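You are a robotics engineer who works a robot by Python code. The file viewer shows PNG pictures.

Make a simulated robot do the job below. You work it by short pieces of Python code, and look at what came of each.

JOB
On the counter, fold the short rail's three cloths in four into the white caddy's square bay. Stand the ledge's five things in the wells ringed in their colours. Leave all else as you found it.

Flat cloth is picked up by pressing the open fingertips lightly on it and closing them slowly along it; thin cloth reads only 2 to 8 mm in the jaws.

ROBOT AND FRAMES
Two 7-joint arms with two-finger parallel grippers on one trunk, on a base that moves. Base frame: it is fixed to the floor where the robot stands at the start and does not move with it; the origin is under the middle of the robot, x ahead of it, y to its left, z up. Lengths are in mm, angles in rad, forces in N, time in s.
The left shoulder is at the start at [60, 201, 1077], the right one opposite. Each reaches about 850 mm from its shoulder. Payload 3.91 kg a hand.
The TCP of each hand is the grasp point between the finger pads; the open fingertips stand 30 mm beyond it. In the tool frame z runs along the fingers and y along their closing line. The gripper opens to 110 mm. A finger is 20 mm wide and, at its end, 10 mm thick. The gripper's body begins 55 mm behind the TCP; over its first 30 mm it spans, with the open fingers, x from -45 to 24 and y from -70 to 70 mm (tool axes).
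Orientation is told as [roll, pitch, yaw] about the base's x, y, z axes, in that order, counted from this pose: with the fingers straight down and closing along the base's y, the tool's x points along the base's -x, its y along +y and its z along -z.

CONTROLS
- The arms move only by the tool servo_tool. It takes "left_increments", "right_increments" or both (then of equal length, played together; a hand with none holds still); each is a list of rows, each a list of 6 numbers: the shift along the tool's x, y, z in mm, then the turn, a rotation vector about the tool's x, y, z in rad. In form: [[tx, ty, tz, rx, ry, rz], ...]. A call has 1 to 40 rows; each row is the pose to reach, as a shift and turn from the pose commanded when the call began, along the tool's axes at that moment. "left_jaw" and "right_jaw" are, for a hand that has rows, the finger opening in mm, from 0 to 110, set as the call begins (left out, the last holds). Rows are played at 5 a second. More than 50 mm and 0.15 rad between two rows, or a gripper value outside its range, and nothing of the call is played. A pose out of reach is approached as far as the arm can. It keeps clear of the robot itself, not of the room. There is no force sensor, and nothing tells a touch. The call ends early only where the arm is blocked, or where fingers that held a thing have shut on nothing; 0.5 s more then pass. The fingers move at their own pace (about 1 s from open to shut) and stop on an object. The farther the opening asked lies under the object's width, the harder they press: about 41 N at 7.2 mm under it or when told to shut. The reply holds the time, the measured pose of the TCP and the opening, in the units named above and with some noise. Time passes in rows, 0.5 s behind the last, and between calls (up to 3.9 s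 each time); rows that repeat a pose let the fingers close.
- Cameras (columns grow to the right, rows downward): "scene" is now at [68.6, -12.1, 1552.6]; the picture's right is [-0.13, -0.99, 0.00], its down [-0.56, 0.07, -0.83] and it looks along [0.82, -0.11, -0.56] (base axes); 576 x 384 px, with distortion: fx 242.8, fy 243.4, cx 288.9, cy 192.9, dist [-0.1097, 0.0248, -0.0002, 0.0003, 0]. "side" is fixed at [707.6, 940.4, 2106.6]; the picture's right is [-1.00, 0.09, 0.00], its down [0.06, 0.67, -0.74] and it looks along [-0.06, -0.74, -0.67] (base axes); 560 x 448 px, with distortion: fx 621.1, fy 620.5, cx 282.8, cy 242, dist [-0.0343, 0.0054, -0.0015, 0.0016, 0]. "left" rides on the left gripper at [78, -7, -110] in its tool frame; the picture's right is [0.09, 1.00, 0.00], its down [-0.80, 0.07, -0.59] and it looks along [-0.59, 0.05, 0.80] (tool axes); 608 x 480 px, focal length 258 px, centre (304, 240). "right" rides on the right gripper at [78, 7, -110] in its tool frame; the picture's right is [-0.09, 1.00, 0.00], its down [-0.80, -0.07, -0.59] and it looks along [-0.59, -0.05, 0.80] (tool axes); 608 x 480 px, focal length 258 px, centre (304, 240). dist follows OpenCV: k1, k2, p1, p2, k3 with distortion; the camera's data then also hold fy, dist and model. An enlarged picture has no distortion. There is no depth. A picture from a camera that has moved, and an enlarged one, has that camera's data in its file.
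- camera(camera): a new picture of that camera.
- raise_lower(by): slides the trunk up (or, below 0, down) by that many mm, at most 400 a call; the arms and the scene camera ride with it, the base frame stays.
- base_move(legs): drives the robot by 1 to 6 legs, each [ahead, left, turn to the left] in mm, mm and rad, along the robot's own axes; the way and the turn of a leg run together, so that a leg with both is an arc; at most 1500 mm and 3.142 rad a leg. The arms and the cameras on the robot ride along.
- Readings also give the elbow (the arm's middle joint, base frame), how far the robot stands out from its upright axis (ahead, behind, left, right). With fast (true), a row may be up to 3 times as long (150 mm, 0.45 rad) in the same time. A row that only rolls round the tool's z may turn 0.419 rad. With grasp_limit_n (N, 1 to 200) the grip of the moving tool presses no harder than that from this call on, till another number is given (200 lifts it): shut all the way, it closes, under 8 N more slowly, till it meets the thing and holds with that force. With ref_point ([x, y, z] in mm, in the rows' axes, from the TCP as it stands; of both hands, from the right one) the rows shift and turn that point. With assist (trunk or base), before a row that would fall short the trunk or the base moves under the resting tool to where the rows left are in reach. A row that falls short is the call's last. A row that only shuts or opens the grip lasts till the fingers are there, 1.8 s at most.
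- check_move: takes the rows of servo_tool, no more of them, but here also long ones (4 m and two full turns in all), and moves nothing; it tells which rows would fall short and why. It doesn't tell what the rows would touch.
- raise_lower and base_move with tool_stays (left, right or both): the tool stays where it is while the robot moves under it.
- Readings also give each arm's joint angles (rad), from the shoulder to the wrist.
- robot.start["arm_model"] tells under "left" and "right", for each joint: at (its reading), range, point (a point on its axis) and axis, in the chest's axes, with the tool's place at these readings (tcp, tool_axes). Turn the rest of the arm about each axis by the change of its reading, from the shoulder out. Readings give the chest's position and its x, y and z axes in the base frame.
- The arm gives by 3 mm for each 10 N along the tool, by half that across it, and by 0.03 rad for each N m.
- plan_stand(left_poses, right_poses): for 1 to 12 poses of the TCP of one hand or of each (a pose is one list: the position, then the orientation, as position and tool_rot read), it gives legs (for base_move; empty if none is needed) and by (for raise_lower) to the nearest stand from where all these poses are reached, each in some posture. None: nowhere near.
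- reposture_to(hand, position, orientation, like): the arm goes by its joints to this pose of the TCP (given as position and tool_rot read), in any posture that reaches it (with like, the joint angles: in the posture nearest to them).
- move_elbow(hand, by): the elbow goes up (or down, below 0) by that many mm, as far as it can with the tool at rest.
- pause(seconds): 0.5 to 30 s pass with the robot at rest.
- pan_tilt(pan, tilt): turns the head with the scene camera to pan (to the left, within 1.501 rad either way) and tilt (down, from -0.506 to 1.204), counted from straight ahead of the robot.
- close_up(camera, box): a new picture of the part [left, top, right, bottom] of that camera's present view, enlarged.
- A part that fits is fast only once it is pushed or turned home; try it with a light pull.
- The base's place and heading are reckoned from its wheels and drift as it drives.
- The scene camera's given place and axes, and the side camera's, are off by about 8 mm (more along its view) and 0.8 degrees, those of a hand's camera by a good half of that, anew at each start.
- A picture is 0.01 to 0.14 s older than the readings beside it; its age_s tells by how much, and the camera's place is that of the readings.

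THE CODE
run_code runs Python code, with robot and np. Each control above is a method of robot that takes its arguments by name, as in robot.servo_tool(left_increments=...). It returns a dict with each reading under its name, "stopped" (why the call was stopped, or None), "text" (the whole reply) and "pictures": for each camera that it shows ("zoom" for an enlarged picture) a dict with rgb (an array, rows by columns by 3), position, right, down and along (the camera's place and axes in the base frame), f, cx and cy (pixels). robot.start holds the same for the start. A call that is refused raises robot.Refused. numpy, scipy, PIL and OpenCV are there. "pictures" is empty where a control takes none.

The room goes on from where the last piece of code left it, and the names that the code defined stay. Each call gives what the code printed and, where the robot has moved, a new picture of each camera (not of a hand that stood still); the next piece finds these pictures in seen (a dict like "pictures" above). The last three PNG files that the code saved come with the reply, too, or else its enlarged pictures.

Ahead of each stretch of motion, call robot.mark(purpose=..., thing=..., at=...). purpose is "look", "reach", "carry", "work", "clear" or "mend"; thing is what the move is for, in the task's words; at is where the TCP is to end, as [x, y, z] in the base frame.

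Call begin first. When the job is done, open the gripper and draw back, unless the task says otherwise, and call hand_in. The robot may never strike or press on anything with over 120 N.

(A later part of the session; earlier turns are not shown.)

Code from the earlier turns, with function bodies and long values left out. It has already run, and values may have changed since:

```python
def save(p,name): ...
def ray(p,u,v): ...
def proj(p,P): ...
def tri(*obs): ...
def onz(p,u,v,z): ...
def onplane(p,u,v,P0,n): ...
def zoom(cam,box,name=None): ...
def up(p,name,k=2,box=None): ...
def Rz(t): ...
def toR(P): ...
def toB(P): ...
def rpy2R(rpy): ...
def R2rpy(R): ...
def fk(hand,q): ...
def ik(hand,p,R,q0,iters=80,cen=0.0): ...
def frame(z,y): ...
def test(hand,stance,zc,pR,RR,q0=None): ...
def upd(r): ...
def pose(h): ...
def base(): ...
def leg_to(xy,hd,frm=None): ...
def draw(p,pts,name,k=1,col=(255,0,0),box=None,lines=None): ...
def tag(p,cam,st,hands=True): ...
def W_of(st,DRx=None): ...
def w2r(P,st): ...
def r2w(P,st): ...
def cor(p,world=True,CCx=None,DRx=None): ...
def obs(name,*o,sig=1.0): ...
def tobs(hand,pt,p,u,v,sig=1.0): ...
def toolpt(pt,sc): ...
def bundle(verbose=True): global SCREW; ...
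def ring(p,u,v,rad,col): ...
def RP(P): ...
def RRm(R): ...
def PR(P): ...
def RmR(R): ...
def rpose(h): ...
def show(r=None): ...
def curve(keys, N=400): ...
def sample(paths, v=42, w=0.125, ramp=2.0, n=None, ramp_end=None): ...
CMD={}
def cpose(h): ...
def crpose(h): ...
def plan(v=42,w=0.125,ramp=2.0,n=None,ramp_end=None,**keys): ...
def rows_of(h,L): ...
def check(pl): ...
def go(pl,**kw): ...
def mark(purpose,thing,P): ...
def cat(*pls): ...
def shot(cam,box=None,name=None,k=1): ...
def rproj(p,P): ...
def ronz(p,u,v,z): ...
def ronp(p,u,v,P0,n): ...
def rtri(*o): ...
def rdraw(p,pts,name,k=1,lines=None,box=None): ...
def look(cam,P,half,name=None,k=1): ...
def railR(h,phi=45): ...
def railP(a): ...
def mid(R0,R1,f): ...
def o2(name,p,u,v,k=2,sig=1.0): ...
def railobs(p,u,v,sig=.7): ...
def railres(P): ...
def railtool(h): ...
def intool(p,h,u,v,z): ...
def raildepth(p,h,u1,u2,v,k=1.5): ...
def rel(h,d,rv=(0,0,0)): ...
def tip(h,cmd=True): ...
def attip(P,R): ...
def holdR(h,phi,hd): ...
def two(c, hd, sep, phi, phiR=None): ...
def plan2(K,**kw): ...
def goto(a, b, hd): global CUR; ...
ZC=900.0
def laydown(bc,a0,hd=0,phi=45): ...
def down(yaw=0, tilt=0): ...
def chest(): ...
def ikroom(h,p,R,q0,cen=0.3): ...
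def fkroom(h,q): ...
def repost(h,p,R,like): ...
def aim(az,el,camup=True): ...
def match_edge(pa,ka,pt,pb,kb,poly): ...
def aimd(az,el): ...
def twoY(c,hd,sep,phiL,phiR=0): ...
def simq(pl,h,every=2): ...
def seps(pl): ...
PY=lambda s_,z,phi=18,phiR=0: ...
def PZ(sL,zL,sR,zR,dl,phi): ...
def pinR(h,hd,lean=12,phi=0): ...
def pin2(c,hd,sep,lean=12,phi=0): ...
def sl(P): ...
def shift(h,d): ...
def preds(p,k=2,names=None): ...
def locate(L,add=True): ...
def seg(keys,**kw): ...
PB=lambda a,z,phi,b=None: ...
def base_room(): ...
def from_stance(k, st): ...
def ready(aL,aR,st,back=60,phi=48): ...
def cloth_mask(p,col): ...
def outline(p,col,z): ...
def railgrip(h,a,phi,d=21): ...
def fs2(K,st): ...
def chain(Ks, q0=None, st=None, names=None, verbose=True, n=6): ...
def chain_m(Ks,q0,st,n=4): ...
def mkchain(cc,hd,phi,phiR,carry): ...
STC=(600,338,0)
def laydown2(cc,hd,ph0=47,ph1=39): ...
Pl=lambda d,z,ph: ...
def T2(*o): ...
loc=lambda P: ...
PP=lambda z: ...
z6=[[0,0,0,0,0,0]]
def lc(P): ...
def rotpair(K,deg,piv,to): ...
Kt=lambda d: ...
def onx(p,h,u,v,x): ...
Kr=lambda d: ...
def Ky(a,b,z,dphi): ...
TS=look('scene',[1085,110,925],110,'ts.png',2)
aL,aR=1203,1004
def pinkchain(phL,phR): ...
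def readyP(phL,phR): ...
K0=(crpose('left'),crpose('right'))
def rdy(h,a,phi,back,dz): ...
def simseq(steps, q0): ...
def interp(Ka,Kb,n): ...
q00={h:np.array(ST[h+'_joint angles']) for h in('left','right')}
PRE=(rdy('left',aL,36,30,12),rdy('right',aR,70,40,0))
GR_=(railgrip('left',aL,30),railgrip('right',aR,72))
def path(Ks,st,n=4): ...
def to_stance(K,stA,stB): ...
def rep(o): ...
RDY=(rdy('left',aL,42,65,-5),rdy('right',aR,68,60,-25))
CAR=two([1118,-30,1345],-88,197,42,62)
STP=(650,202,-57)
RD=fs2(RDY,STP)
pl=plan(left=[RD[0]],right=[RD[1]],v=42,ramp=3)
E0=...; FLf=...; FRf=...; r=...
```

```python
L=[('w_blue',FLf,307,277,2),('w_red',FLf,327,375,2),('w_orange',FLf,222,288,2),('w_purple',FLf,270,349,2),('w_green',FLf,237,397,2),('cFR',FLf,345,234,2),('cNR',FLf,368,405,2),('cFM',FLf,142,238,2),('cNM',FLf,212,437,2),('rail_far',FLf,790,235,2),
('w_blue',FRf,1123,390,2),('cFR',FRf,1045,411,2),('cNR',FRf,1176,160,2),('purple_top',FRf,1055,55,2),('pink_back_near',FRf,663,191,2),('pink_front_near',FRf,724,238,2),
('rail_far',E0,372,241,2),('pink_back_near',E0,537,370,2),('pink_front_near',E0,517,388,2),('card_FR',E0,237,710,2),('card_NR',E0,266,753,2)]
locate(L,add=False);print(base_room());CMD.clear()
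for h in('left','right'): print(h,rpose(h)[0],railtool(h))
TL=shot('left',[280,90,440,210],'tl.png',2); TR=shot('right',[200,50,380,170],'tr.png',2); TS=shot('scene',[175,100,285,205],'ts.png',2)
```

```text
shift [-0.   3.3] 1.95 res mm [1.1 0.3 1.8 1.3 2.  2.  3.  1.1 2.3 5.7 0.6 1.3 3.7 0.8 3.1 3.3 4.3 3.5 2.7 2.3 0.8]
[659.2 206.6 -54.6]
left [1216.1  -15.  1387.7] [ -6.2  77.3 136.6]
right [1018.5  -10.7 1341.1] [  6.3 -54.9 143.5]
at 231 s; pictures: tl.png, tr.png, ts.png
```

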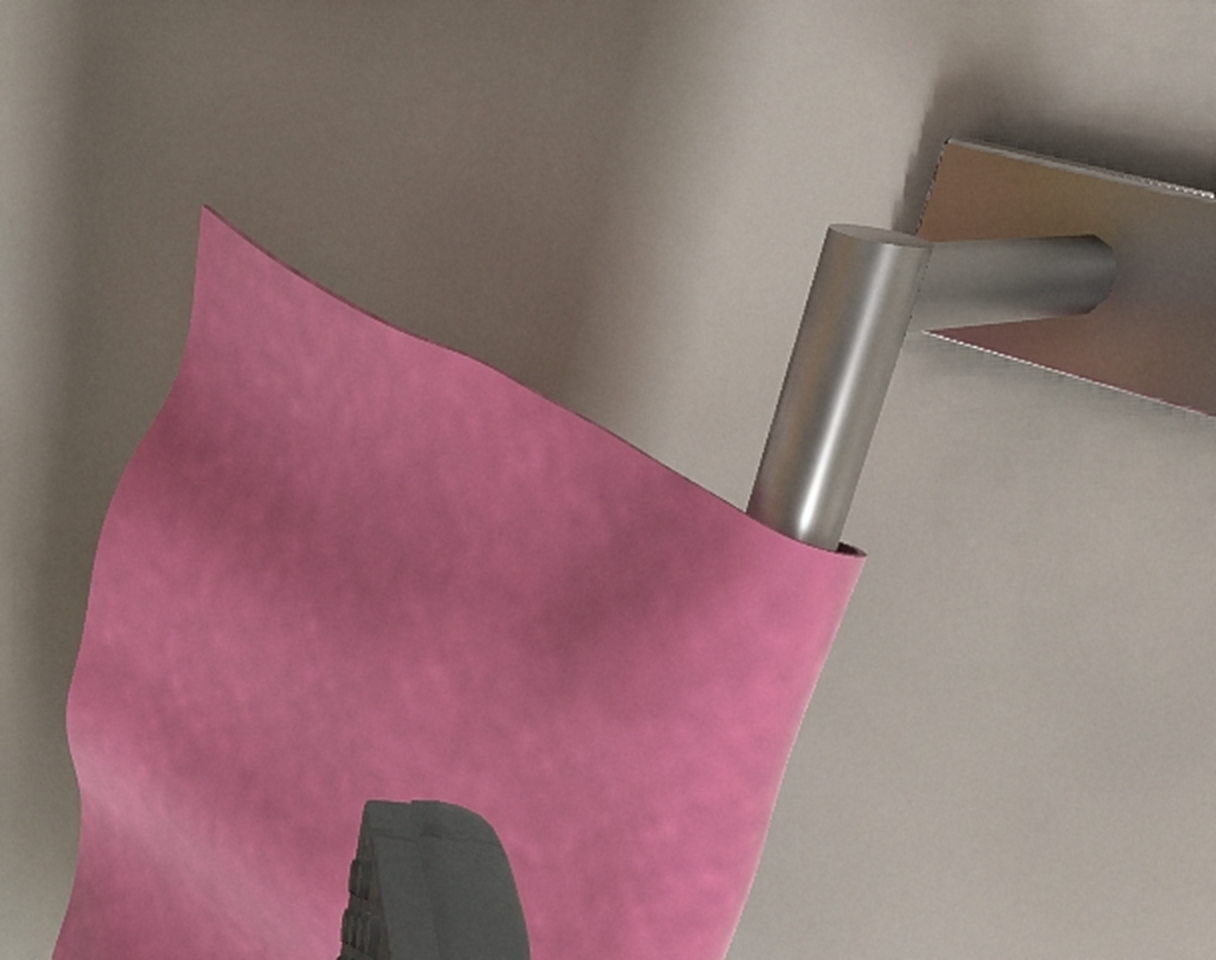

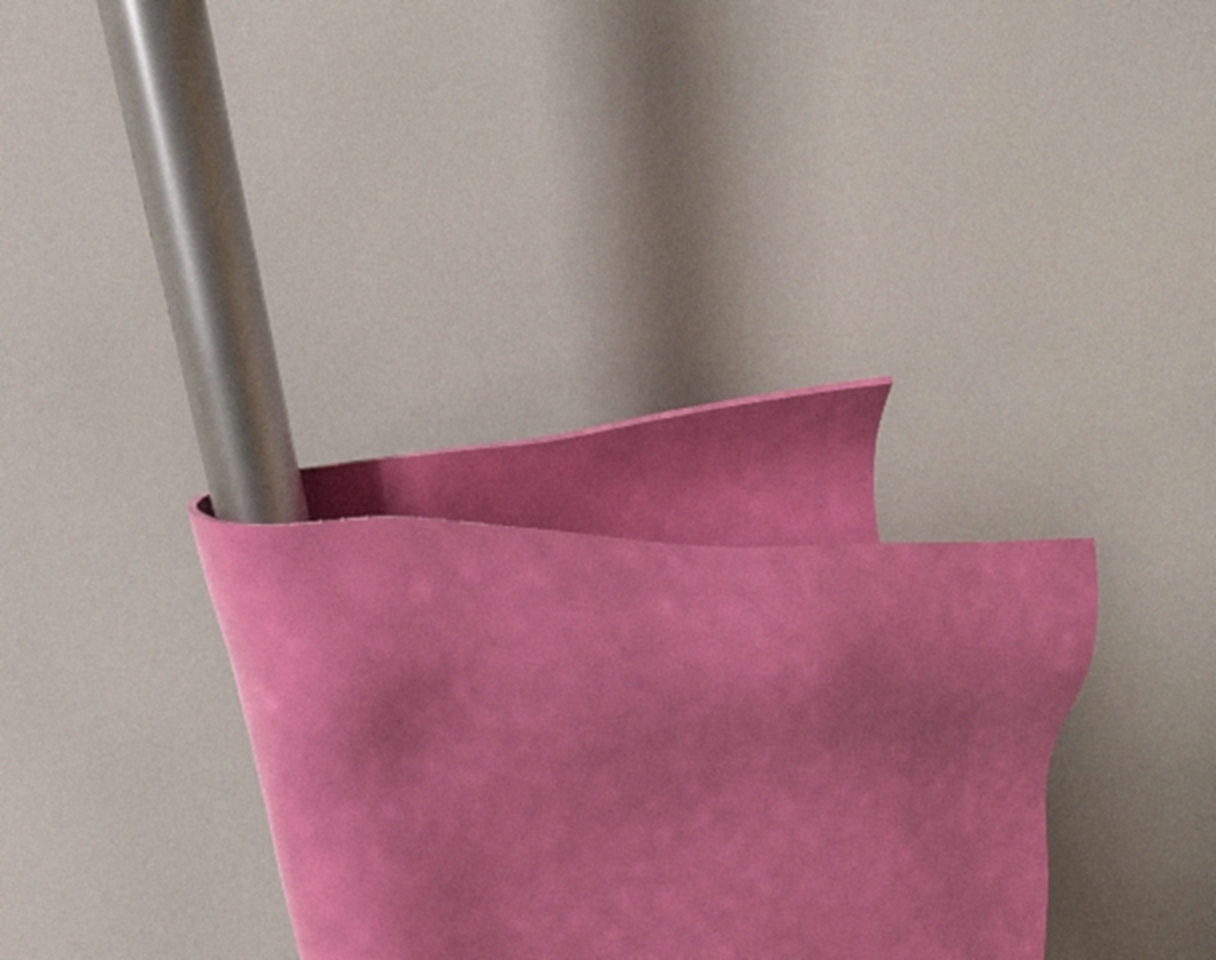

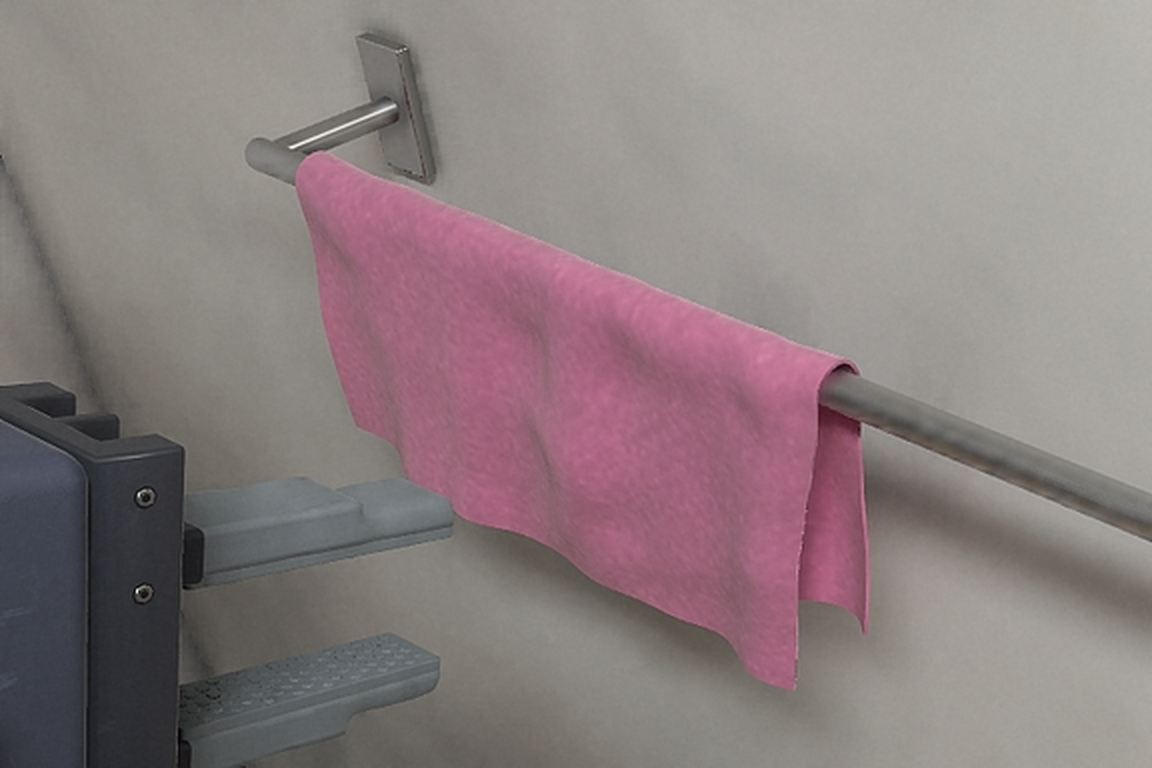

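```python
print('front far',T2((TL,203,206),(TS,356,427)))
print('front near',T2((TR,1095,540),(TS,794,688)))
print('back near',T2((TR,891,378),(TS,865,632)))
print('top near',T2((TR,192,505),(TS,845,361)))
print('top far',T2((TL,864,553),(TS,318,153)))
print('rail end',T2((TL,881,236),(TS,260,152)))
for a in(930,975): print(2*rproj(TR,railP(a)))
for a in(1230,1255): print(2*rproj(TL,railP(a)))
print('edge far',ronp(TL,795/2,540/2,railP(1200)+[0,7,3],np.array([0,1,.4])),'near',ronp(TR,255/2,524/2,railP(1000)+[0,7,3],np.array([0,1,.2])))
```

```text
front far (array([1236. , -161.1, 1232. ]), [0.4, 0.4])
front near (array([1007.6, -158.9, 1213.9]), [0.4, 0.4])
back near (array([ 982.9, -169.5, 1243.7]), [0.3, 0.3])
top near (array([ 983.9, -168.6, 1346.4]), [0.7, 0.7])
top far (array([1221.1, -167.1, 1347.5]), [0.4, 0.4])
rail end (array([1254.8, -165.1, 1339. ]), [0.2, 0.2])
[146.1 -29.2]
[242.1 420.8]
[808.6 459.1]
[876.8 233.6]
edge far [1222.5 -157.9 1343.6] near [ 985.5 -157.3 1340.9]
at 231 s; pictures: none, as the robot has not moved
```

```python
phL,phR=28,80;aL,aR=1203.5,1004
def railgrip(h,a,phi,d=21,off=(0,0,0)): 
    R=railR(h,phi);return railP(a)+np.array(off)-d*R[:,2],R
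oL=(0,-0.7,0.2)
pl=plan(left=[railgrip('left',aL+3,phL+8,100),railgrip('left',aL,phL,52,oL),railgrip('left',aL,phL,21,oL)],right=[railgrip('right',aR+4,phR-4,95),railgrip('right',aR,phR,52),railgrip('right',aR,phR)],v=27,ramp_end=3.5)
simq(pl,'left',4);simq(pl,'right',4);c=check(pl)
if 'every row' in c['text']:
    r=go(pl)
    for h in('left','right'): print(h,rpose(h)[0],railtool(h))
    TL=shot('left',[220,90,400,250],'tl.png',1); TR=shot('right',[210,90,390,250],'tr.png',1)
```

```text
left ([1.0, 0.6, 1.8, 1.1, -0.8, 1.5, -1.9], [1114.0, 341.0, 1350.0], 0)
left ([0.3, 0.7, 1.4, 0.5, -1.1, 1.8, -1.9], [1093.0, 191.0, 1365.0], 0)
left ([0.2, 0.8, 1.3, 0.5, -1.1, 1.8, -1.9], [1097.0, 164.0, 1348.0], 0)
right ([-1.2, 0.9, 0.0, 1.0, -1.3, 1.9, 0.1], [717.0, 71.0, 1420.0], 0)
right ([-1.2, 0.8, -0.0, 1.1, -1.4, 1.8, 0.1], [703.0, 46.0, 1430.0], 0)
right ([-1.1, 0.8, -0.1, 1.2, -1.5, 1.6, 0.2], [699.0, 24.0, 1431.0], 0)
9 rows: every row is in reach
left err tool [0.6 0.6 0.7] rot [0.004, -0.004, 0.003]
right err tool [ 0.  -0.1  0.3] rot [-0.002, 0.002, 0.0]
left [1204.1 -155.9 1357.1] [ 0.1 -1.2 20.1]
right [1004.  -144.1 1342.4] [-0.   0.  20.7]
at 234 s; pictures: scene, right, left, side, tl.png, tr.png
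```

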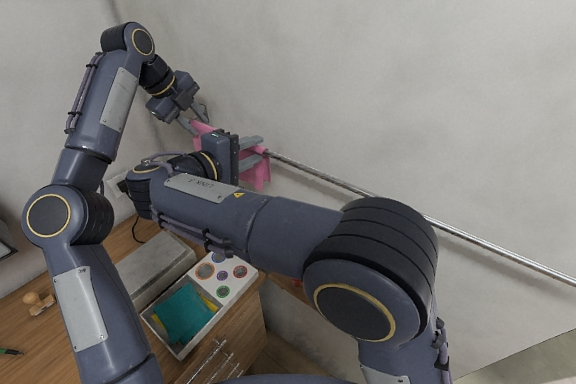

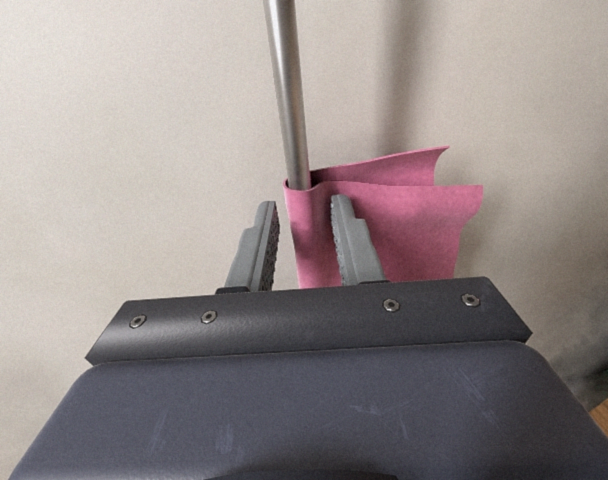

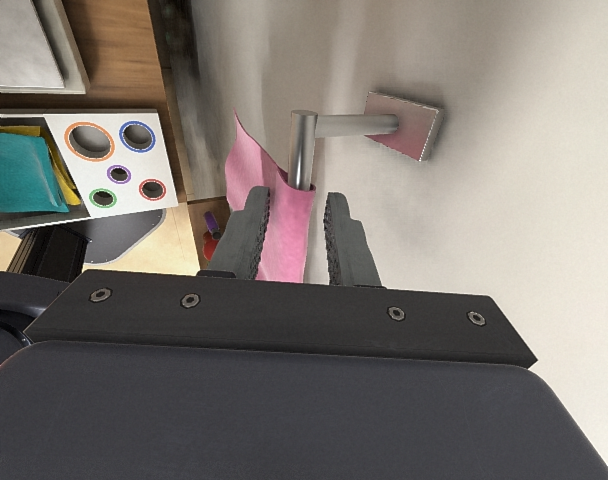

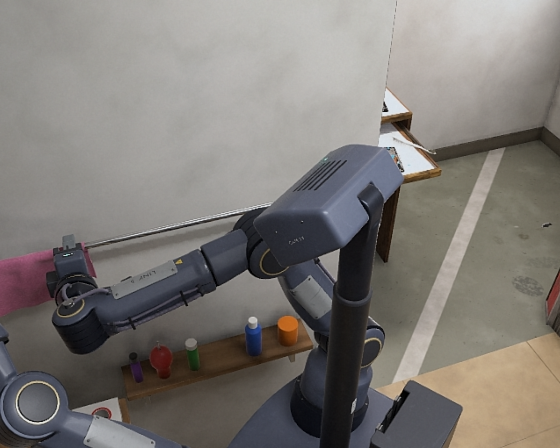

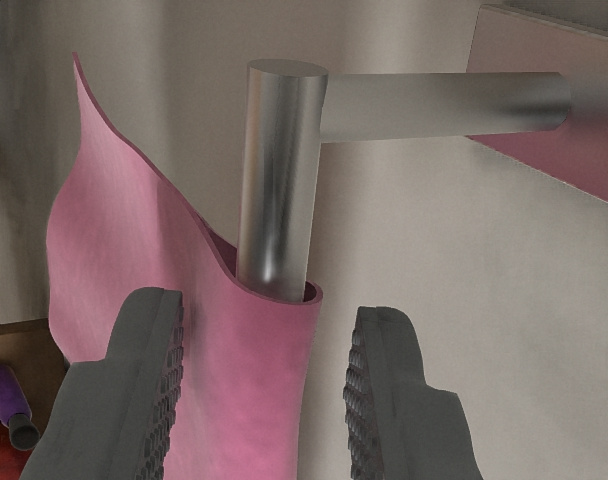

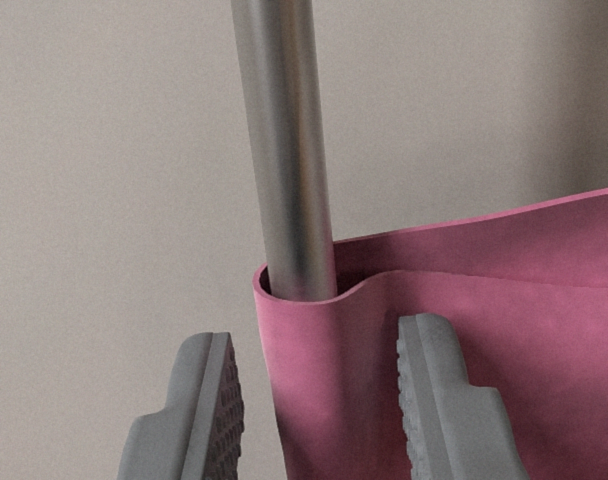

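```python
yl=np.mean([intool(TL,'left',u,v,21)[1] for u,v in((238,230),(310,230))]);yr=np.mean([intool(TR,'right',u,v,21)[1] for u,v in((264,230),(331,230))]);print(yl,yr)
if abs(yl)<2 and abs(yr)<2:
    mark('work','pink cloth',railgrip('left',aL,phL,44)[0])
    r=upd(robot.servo_tool(left_increments=z6,right_increments=z6,left_jaw=0,right_jaw=0,grasp_limit_n=8));show(r)
    if 13<r['left_width']<17 and 13<r['right_width']<17:
        rows=[[0,0,-d,0,0,0] for d in [3,6,8.5,10.5,12,13.5,15,16.5,18,19.5,21,23]]
        r=upd(robot.servo_tool(left_increments=rows,right_increments=rows));show(r);print(r['stopped'])
    CMD.clear()
    TL=shot('left',[220,90,400,250],'tl.png',1); TR=shot('right',[210,90,390,250],'tr.png',1)
```

```text
-0.48160386401302935 -0.5176493514163405
left room [1203.7 -155.1 1357.6] z [-0.0, -0.47, -0.88] y [-0.0, -0.88, 0.47] w 15.0 q [0.21, 0.77, 1.3, 0.54, -1.1, 1.77, -1.93] elb [1095.  166. 1351.]
right room [1004.  -143.9 1342.9] z [-0.0, -0.99, -0.17] y [-0.0, 0.17, -0.99] w 14.7 q [-1.13, 0.82, -0.16, 1.23, -1.46, 1.62, 0.19] elb [ 695.   35. 1433.]
base [659.1 206.6] -54.47 chest 1139.0 t 235.8 out [650.0, 290.0, 400.0, 290.0]
left room [1203.9 -144.9 1377.5] z [-0.0, -0.47, -0.88] y [-0.0, -0.88, 0.47] w 9.0 q [0.15, 0.75, 1.27, 0.44, -1.12, 1.83, -1.98] elb [1083.  160. 1359.]
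right room [1004.3 -121.6 1346.2] z [-0.0, -0.99, -0.17] y [0.0, 0.17, -0.99] w 2.4 q [-1.17, 0.83, -0.15, 1.22, -1.44, 1.66, 0.18] elb [ 696.   45. 1432.]
base [659.2 206.6] -54.47 chest 1139.0 t 238.5 out [640.0, 290.0, 380.0, 290.0]
None
at 239 s; pictures: scene, right, left, side, tl.png, tr.png
```

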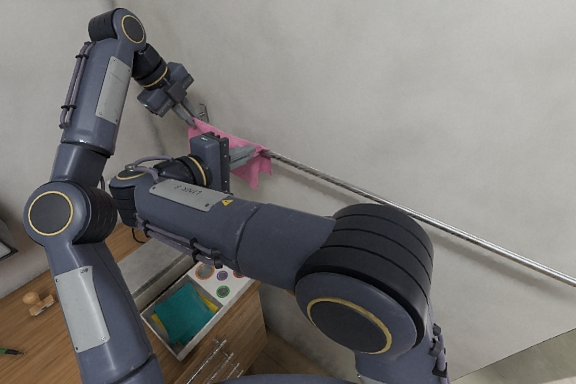

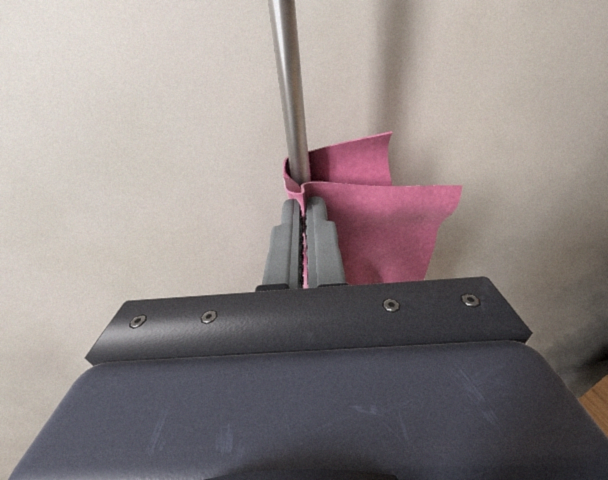

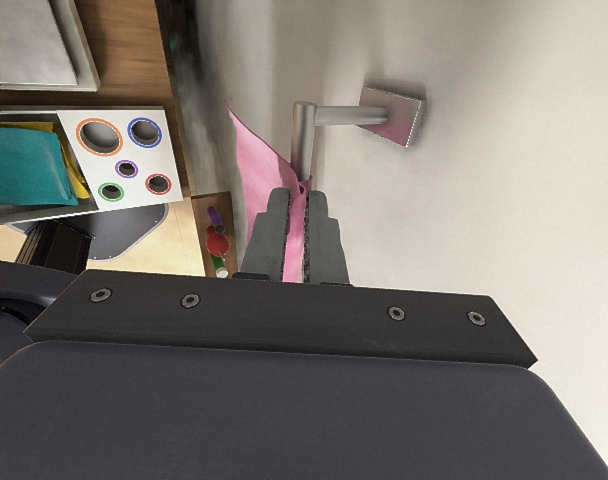

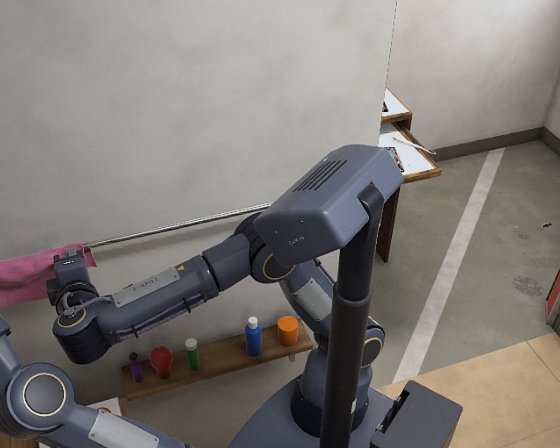

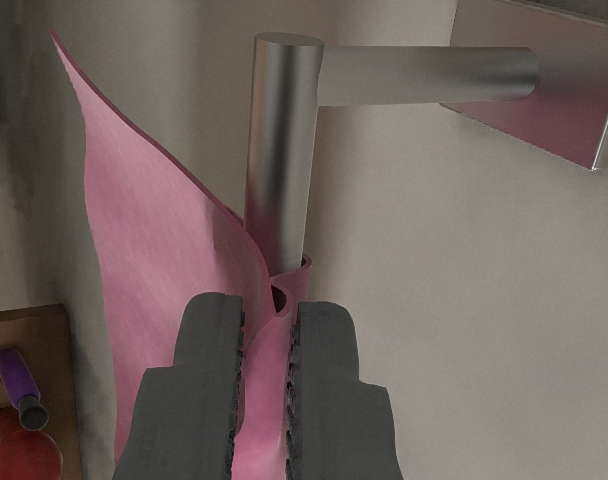

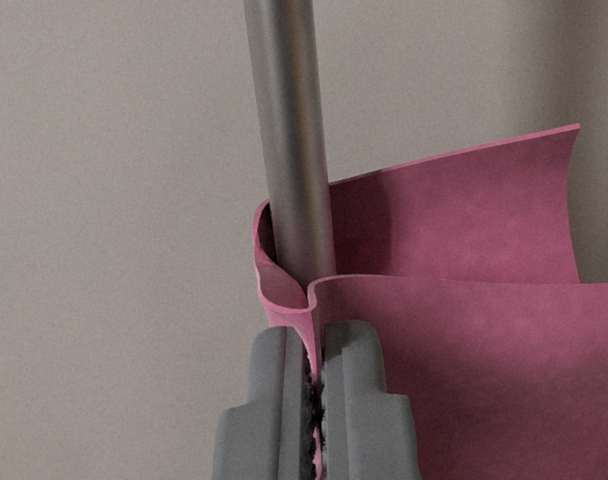

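```python
tl,tr=tip('left',True),tip('right',True);print(tl,tr,np.linalg.norm(tl-tr))
SEP=198.5
Ka=two([1104,-135,1361],-90,SEP,32,74)
pl=plan2([Ka],v=8,ramp=2,ramp_end=1);print(len(pl['left']))
mark('carry','pink cloth',Ka[0][0])
r=go(pl,grasp_limit_n=30);show(r)
TL=shot('left',[250,130,350,230],'tl.png',1); TR=shot('right',[210,90,390,250],'tr.png',1)
```

```text
[1203.7 -158.9 1351. ] [1004.3 -151.2 1341. ] 199.8650401531242
5
left err tool [-0.8 -0.3 -0.6] rot [-0.005, 0.004, -0.001]
right err tool [0.  0.2 0. ] rot [-0.002, -0.001, -0.002]
left room [1202.5 -118.6 1386.8] z [0.0, -0.53, -0.85] y [0.0, -0.85, 0.53] w 7.2 q [0.37, 0.68, 1.44, 0.67, -1.06, 1.74, -1.88] elb [1103.  210. 1359.]
right room [1004.7 -106.1 1369.1] z [0.0, -0.96, -0.28] y [-0.0, 0.28, -0.96] w 2.4 q [-1.18, 0.82, -0.11, 1.09, -1.36, 1.71, 0.06] elb [ 693.   44. 1435.]
base [659.2 206.6] -54.47 chest 1139.6 t 240.9 out [610.0, 290.0, 440.0, 290.0]
at 241 s; pictures: scene, right, left, side, tl.png, tr.png
```

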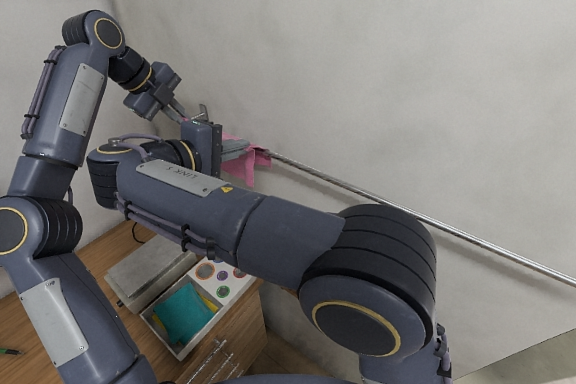

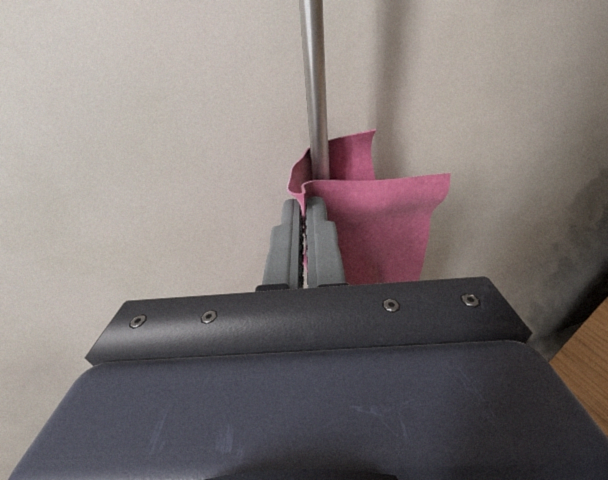

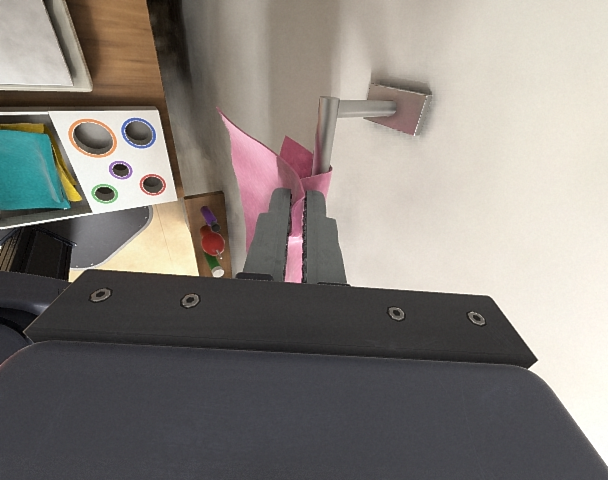

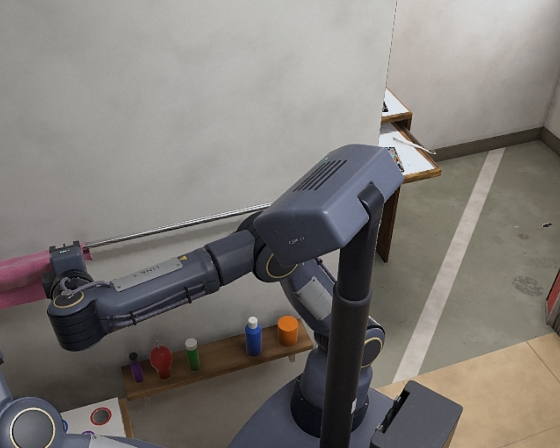

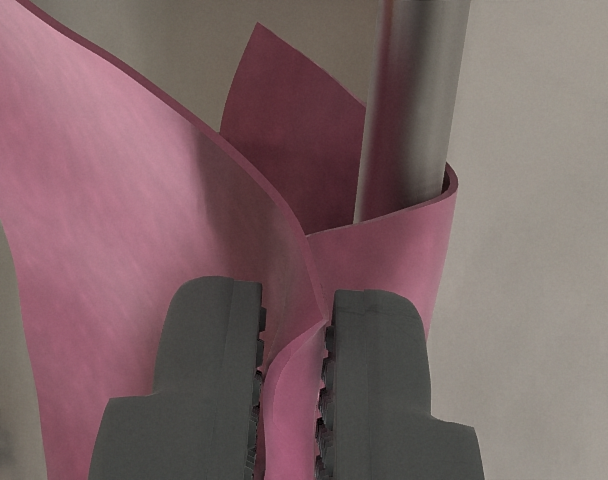

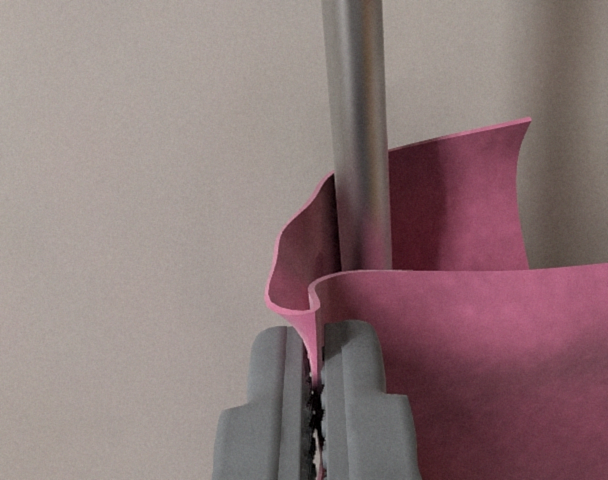

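```python
CAR=two([1110,-18,1345],-87,SEP,42,62)
pl=plan2([two([1105,-80,1372],-90,SEP,39,68),CAR],v=22,ramp=2,ramp_end=2)
simq(pl,'left',4);simq(pl,'right',4);c=check(pl)
if 'every row' in c['text']:
    r=go(pl);show(r)
    TL=shot('left',[170,60,440,280],'tl.png',1); TR=shot('right',[200,60,470,280],'tr.png',1)
```

```text
left ([0.4, 0.7, 1.4, 0.7, -1.0, 1.7, -1.9], [1107.0, 214.0, 1358.0], 0)
left ([1.0, 0.6, 1.8, 1.1, -0.8, 1.5, -1.8], [1113.0, 332.0, 1353.0], 0)
left ([1.3, 0.6, 2.0, 1.2, -0.8, 1.5, -1.8], [1106.0, 383.0, 1343.0], 0)
right ([-1.2, 0.8, -0.1, 1.1, -1.4, 1.7, 0.1], [697.0, 47.0, 1434.0], 0)
right ([-1.3, 0.9, -0.0, 0.9, -1.2, 1.8, 0.0], [704.0, 70.0, 1428.0], 0)
right ([-1.3, 0.9, 0.0, 0.9, -1.2, 1.9, 0.0], [707.0, 80.0, 1425.0], 0)
8 rows: every row is in reach
left err tool [-1.3 -0.3  0. ] rot [0.002, 0.003, 0.003]
right err tool [ 0.3  0.  -0.1] rot [-0.0, -0.0, -0.004]
left room [1206.8    7.4 1367.1] z [0.04, -0.67, -0.74] y [0.04, -0.74, 0.67] w 7.2 q [1.26, 0.58, 1.96, 1.24, -0.79, 1.47, -1.83] elb [1104.  383. 1343.]
right room [1009.2    3.4 1359.1] z [0.05, -0.88, -0.47] y [-0.03, 0.47, -0.88] w 2.4 q [-1.29, 0.89, -0.01, 0.92, -1.18, 1.87, 0.04] elb [ 704.   81. 1425.]
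base [659.2 206.6] -54.47 chest 1138.7 t 244.1 out [510.0, 290.0, 540.0, 290.0]
at 245 s; pictures: scene, right, left, side, tl.png, tr.png
```

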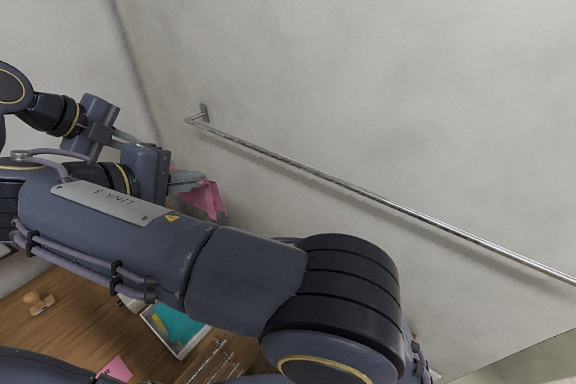

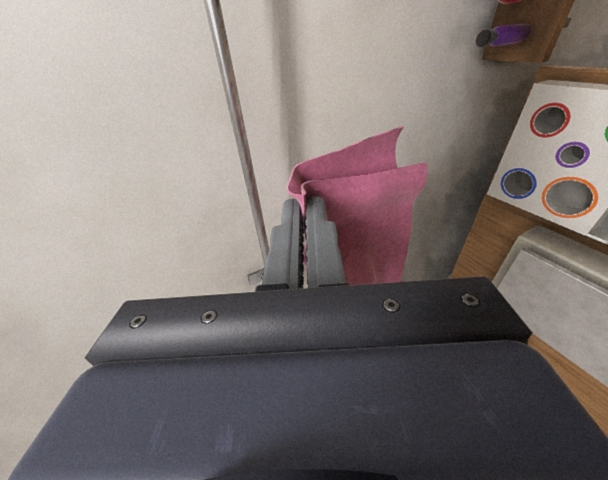

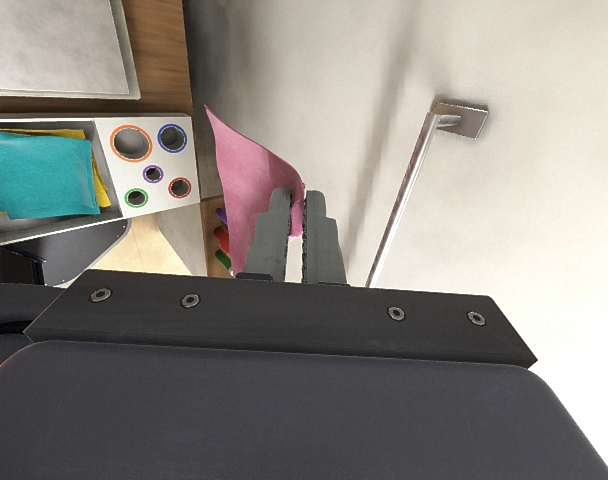

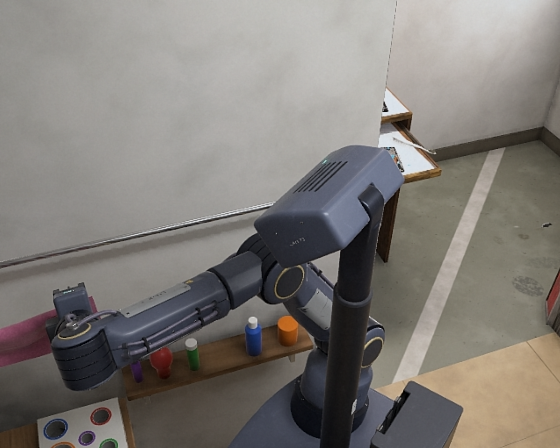

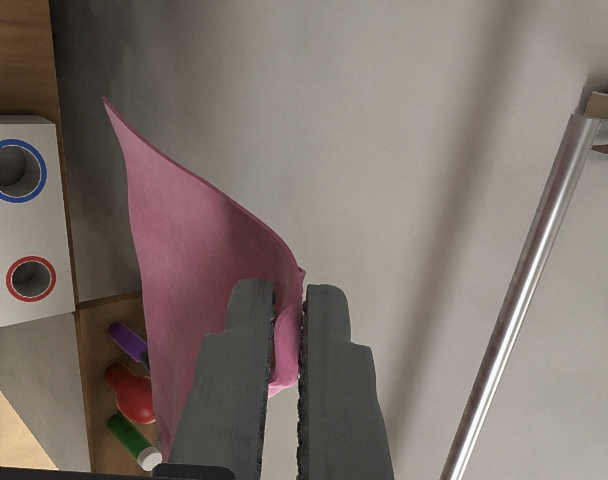

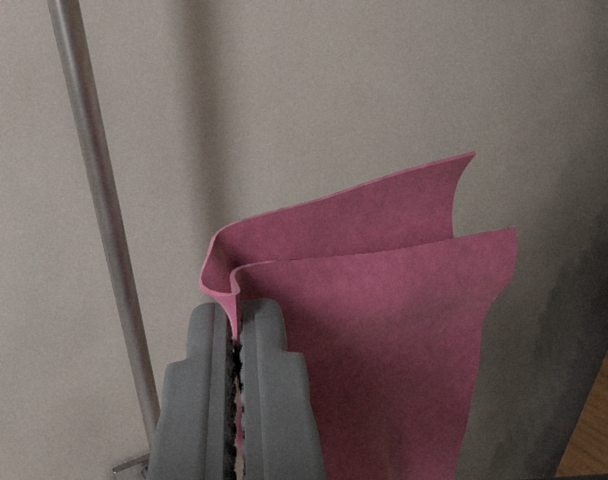

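```python
mark('carry','pink cloth',to_stance(CAR,base_room(),STC)[0][0])
r=goto(*STC)
E0=shot('scene',None,'e0.png',2); FLf=shot('left',None,'fl.png',1); FRf=shot('right',None,'fr.png',1)
print(preds(E0,2)); print(preds(FLf,1)); print(preds(FRf,1))
```

```text
leg [-117.139, 93.263, 0.951]
left room [1072.2  685.4 1366.7] z [0.58, -0.34, -0.74] y [0.64, -0.38, 0.67] w 6.9 q [1.26, 0.58, 1.96, 1.25, -0.79, 1.47, -1.83] elb [ 701.  807. 1343.]
right room [ 965.8  518.4 1359.2] z [0.76, -0.45, -0.47] y [-0.41, 0.24, -0.88] w 2.4 q [-1.29, 0.89, -0.01, 0.92, -1.18, 1.87, 0.04] elb [ 733.  307. 1425.]
base [597.4 336. ] 1.74 chest 1138.6 t 248.1 out [510.0, 290.0, 540.0, 290.0]
{'cFM': [767, 489], 'cFR': [846, 489], 'cNM': [794, 582], 'cNR': [884, 581], 'cNRb': [875, 591], 'green_top': [1005, 702], 'ledge_farfront': [890, 604], 'pink_back_near': [1059, 455], 'pink_front_near': [1019, 455], 'purple_top': [956, 597], 'rail_far': [961, 253], 'red_ball': [965, 647], 'red_tip': [991, 631], 'teal_front_far': [1055, 507], 'w_blue': [832, 506], 'w_green': [805, 560], 'w_orange': [796, 508], 'w_purple': [819, 537], 'w_red': [852, 557], 'calc_blue': [440, 408], 'calc_red': [428, 385], 'card_FL': [539, 508], 'card_NL': [535, 547], 'pen_end': [507, 382], 'pen_tip': [533, 423], 'card_FR': [613, 510], 'card_NR': [614, 550]}
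{'blue_top': [232, 392], 'cFM': [297, 256], 'cFR': [309, 273], 'cNM': [262, 292], 'cNR': [278, 305], 'cNRb': [273, 299], 'green_top': [258, 355], 'ledge_farfront': [271, 304], 'ledge_nearback': [198, 398], 'ledge_nearfront': [182, 398], 'orange_top': [207, 400], 'pink_back_near': [337, 372], 'pink_front_near': [334, 359], 'purple_top': [283, 329], 'rail_far': [413, 328], 'red_ball': [268, 336], 'red_tip': [276, 346], 'teal_front_far': [320, 375], 'teal_front_near': [275, 437], 'w_blue': [300, 275], 'w_green': [273, 287], 'w_orange': [293, 269], 'w_purple': [285, 283], 'w_red': [282, 294], 'wallfoot': [110, 291], 'calc_blue': [255, 15], 'card_FL': [227, 180], 'card_NL': [203, 201], 'pen_end': [308, 59], 'pen_tip': [282, 117], 'card_FR': [252, 212], 'card_NR': [231, 231]}
{'calc_blue': [414, 225], 'calc_red': [399, 241], 'card_FL': [484, 92], 'card_NL': [538, 64], 'pen_end': [379, 185], 'pen_tip': [403, 148], 'card_FR': [467, 14]}
at 249 s; pictures: scene, right, left, side, e0.png, fl.png, fr.png
```

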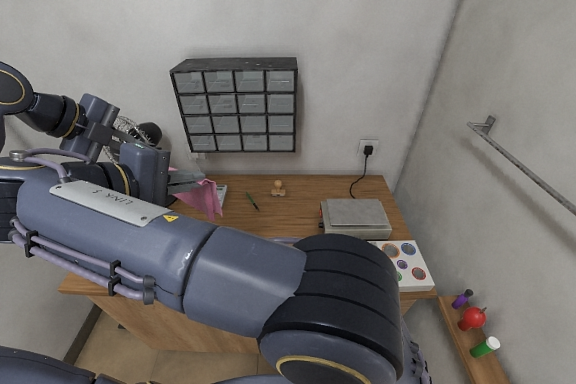

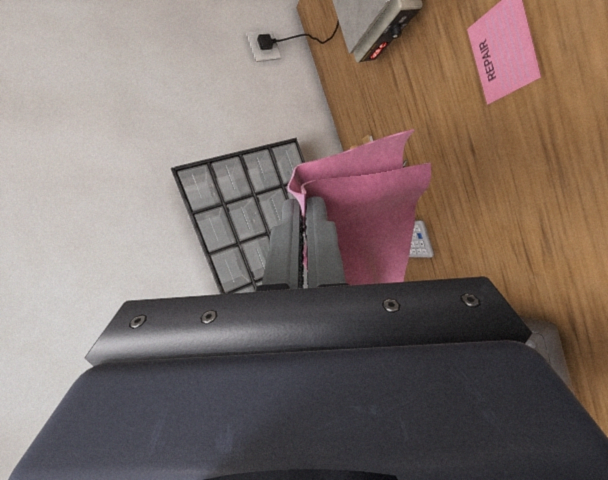

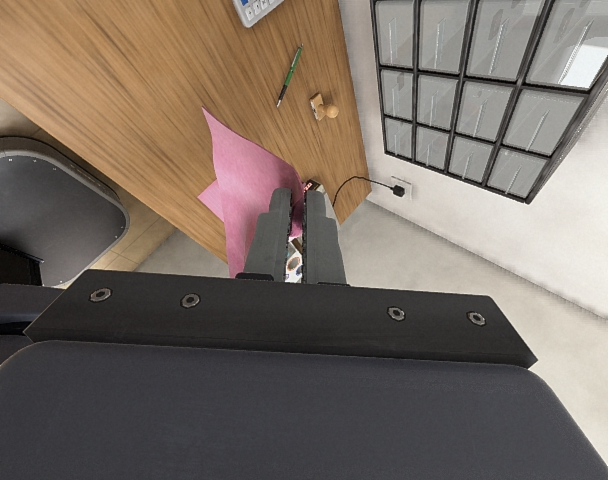

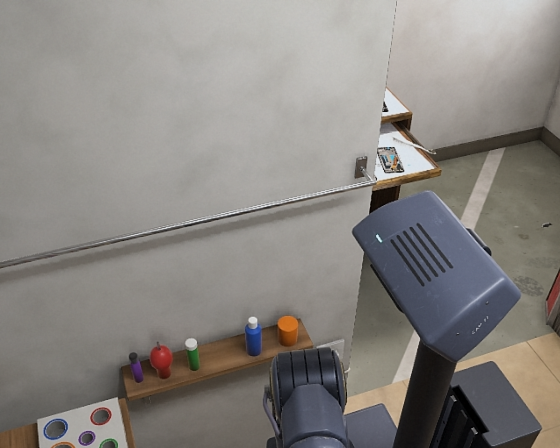

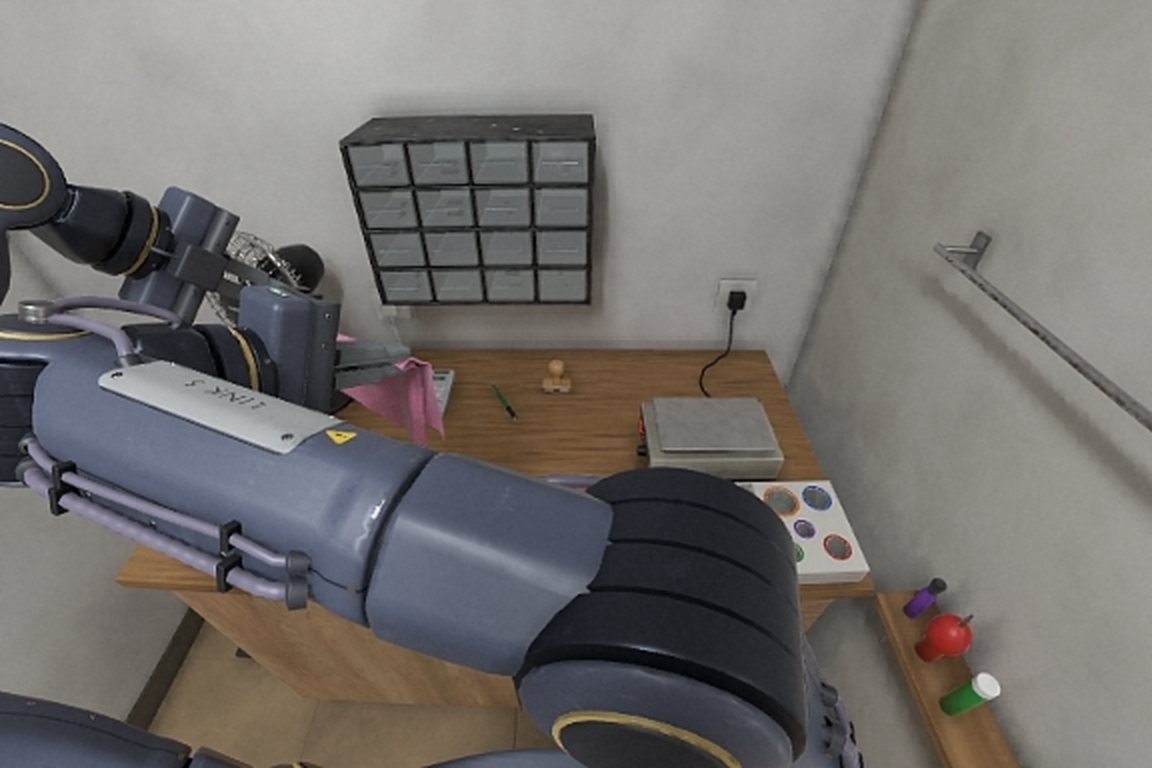

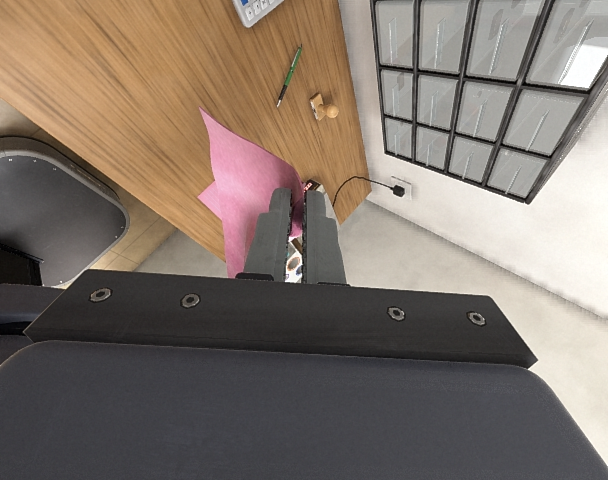

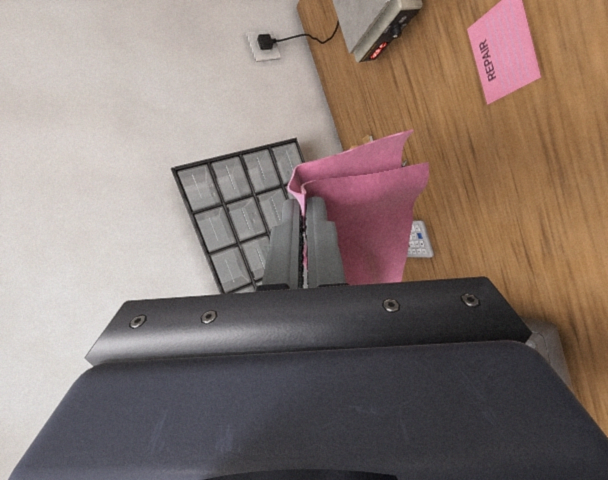

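```python
L=[('w_blue',E0,817,497,2),('w_red',E0,837,547,2),('w_orange',E0,781,501,2),('w_purple',E0,804,529,2),('cFR',E0,831,481,2),('cNR',E0,869,571,2),('green_top',E0,988,686,2),('purple_top',E0,939,585,2),('rail_far',E0,939,248,2),('pen_end',E0,492,385,2),('pen_tip',E0,519,423,2),
('card_NL',FLf,197,197,1),('pen_end',FLf,301,45,1),('pen_tip',FLf,276,108,1),
('card_FL',FRf,487,104,1),('card_NL',FRf,541,78,1),('card_FR',FRf,467,28,1),('calc_blue',FRf,417,236,1)]
locate(L,add=False);print(base_room());CMD.clear()
def laydown3(cc,hd,pre,ph0=47,ph1=39):
    f=Rz(np.radians(hd))@np.array([1.,0,0]);c=np.array([cc[0],cc[1],ZC])-40*f
    P=lambda d,z,ph:two(c+f*d+[0,0,z],hd,SEP,ph)
    p1=plan2(pre+[P(122,190,ph0),P(150,130,ph0),P(128,108,ph0)],v=32,ramp=3,ramp_end=0.01)
    keys=[P(128,108,ph0),P(100,80,ph0-2),P(50,34,ph1+2),P(18,16,ph1),P(0,15,ph1)]
    p2=sample({'left':curve([k[0] for k in keys]),'right':curve([k[1] for k in keys])},v=20,ramp=0.01,ramp_end=3)
    return cat(p1,p2)
HD=50;CCn=(1135,573)
pl=laydown3(CCn,HD,[two([1115,560,1270],-17,SEP,42,55),two([1175,540,1180],5,SEP,42,49)]);print(len(pl['left']));simq(pl,'left',3);simq(pl,'right',3);check(pl)
print(seps(pl))
```

```text
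shift [-1.  -3.7] -1.91 res mm [2.7 1.7 1.4 1.4 2.1 1.2 1.1 1.2 5.  4.5 0.4 2.3 5.2 4.6 1.7 1.8 2.8 7. ]
[595.4 332.6  -0.2]
28
left ([1.3, 0.6, 1.9, 1.3, -0.8, 1.5, -1.8], [715.0, 803.0, 1342.0], 0)
left ([1.3, 0.6, 1.9, 1.4, -0.9, 1.3, -1.6], [710.0, 803.0, 1343.0], 0)
left ([1.2, 0.5, 1.6, 1.6, -1.0, 1.0, -1.3], [712.0, 787.0, 1361.0], 0)
left ([1.1, 0.4, 1.3, 1.8, -1.3, 0.9, -0.7], [720.0, 751.0, 1394.0], 0)
left ([0.8, 0.4, 1.1, 1.9, -1.6, 1.0, -0.1], [743.0, 738.0, 1398.0], 0)
left ([0.7, 0.6, 0.9, 2.0, -1.8, 1.2, 0.3], [790.0, 748.0, 1368.0], 0)
left ([0.7, 0.7, 0.8, 2.0, -2.0, 1.3, 0.5], [827.0, 759.0, 1331.0], 0)
left ([0.7, 0.8, 0.8, 2.1, -2.0, 1.3, 0.7], [849.0, 758.0, 1310.0], 0)
left ([0.6, 0.9, 0.8, 2.2, -2.0, 1.4, 0.8], [875.0, 752.0, 1286.0], 0)
left ([0.6, 0.9, 0.8, 2.2, -2.0, 1.4, 0.9], [888.0, 743.0, 1278.0], 0)
right ([-1.3, 0.9, -0.0, 0.9, -1.2, 1.8, 0.0], [732.0, 299.0, 1426.0], 0)
right ([-1.1, 0.8, 0.0, 1.2, -1.2, 1.6, 0.0], [757.0, 258.0, 1438.0], 0)
right ([-0.9, 0.7, 0.1, 1.4, -1.2, 1.2, -0.1], [792.0, 216.0, 1439.0], 0)
right ([-0.7, 0.8, 0.1, 1.4, -1.2, 0.8, -0.3], [840.0, 192.0, 1418.0], 0)
right ([-0.5, 1.0, 0.3, 1.2, -1.1, 0.6, -0.9], [905.0, 187.0, 1363.0], 0)
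right ([-0.3, 1.3, 0.7, 0.8, -0.9, 0.6, -1.5], [964.0, 209.0, 1260.0], 0)
right ([-0.3, 1.3, 0.6, 1.0, -1.0, 0.5, -1.5], [972.0, 197.0, 1246.0], 0)
right ([-0.3, 1.3, 0.5, 1.1, -1.0, 0.4, -1.3], [970.0, 179.0, 1260.0], 0)
right ([-0.2, 1.2, 0.4, 1.3, -1.1, 0.3, -1.2], [965.0, 167.0, 1276.0], 0)
right ([-0.3, 1.2, 0.3, 1.4, -1.1, 0.2, -1.2], [957.0, 162.0, 1293.0], 0)
28 rows: every row is in reach
[198, 197, 196, 195, 195, 195, 195, 194, 192, 188, 185, 183, 184, 187, 193, 198, 199, 198, 199, 199, 198, 199, 198, 198, 198, 198, 198, 198]
at 249 s; pictures: scene, side
```

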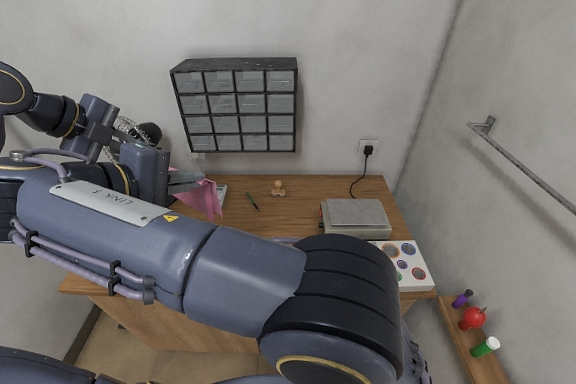

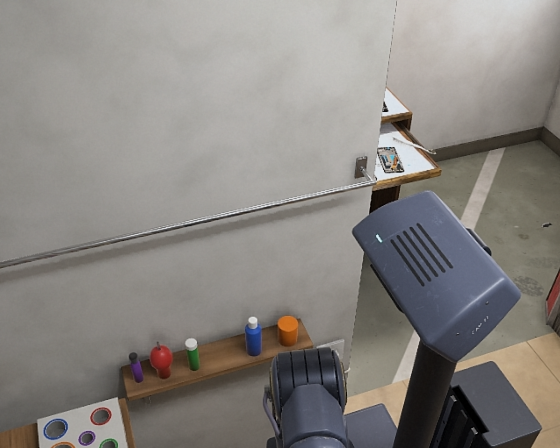

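```python
pl=laydown3(CCn,HD,[two([1112,562,1272],-15,SEP,42,55),two([1168,555,1190],8,SEP,42,50),two([1186,590,1132],30,SEP,44,48)]);print(len(pl['left']),seps(pl));c=check(pl)
if 'every row' in c['text']:
    mark('work','pink cloth',pl['left'][-1][0])
    r=go(pl);show(r)
    TL=shot('left',[260,110,420,240],'tl.png',1); TR=shot('right',[200,130,350,250],'tr.png',1); TS=shot('scene',[175,215,275,285],'ts.png',1)
```

```text
28 [198, 197, 195, 194, 194, 194, 194, 194, 195, 195, 195, 195, 195, 195, 197, 198, 198, 198, 199, 199, 198, 199, 198, 198, 198, 198, 198, 198]
28 rows: every row is in reach
left err tool [-0.   0.5  0.1] rot [-0.0, 0.001, 0.006]
right err tool [ 1.  -0.3 -0.3] rot [-0.004, 0.0, 0.0]
left room [1021.5  592.   938.6] z [0.4, 0.48, -0.78] y [0.5, 0.59, 0.63] w 2.7 q [0.56, 0.93, 0.78, 2.24, -2.0, 1.45, 0.87] elb [ 887.  742. 1279.]
right room [1174.   463.5  938.7] z [0.4, 0.48, -0.78] y [-0.5, -0.6, -0.63] w 2.4 q [-0.27, 1.15, 0.26, 1.43, -1.08, 0.22, -1.17] elb [ 954.  163. 1297.]
base [595.5 332.7] -0.17 chest 1138.4 t 255.9 out [600.0, 290.0, 490.0, 290.0]
at 256 s; pictures: scene, right, left, side, tl.png, tr.png, ts.png
```

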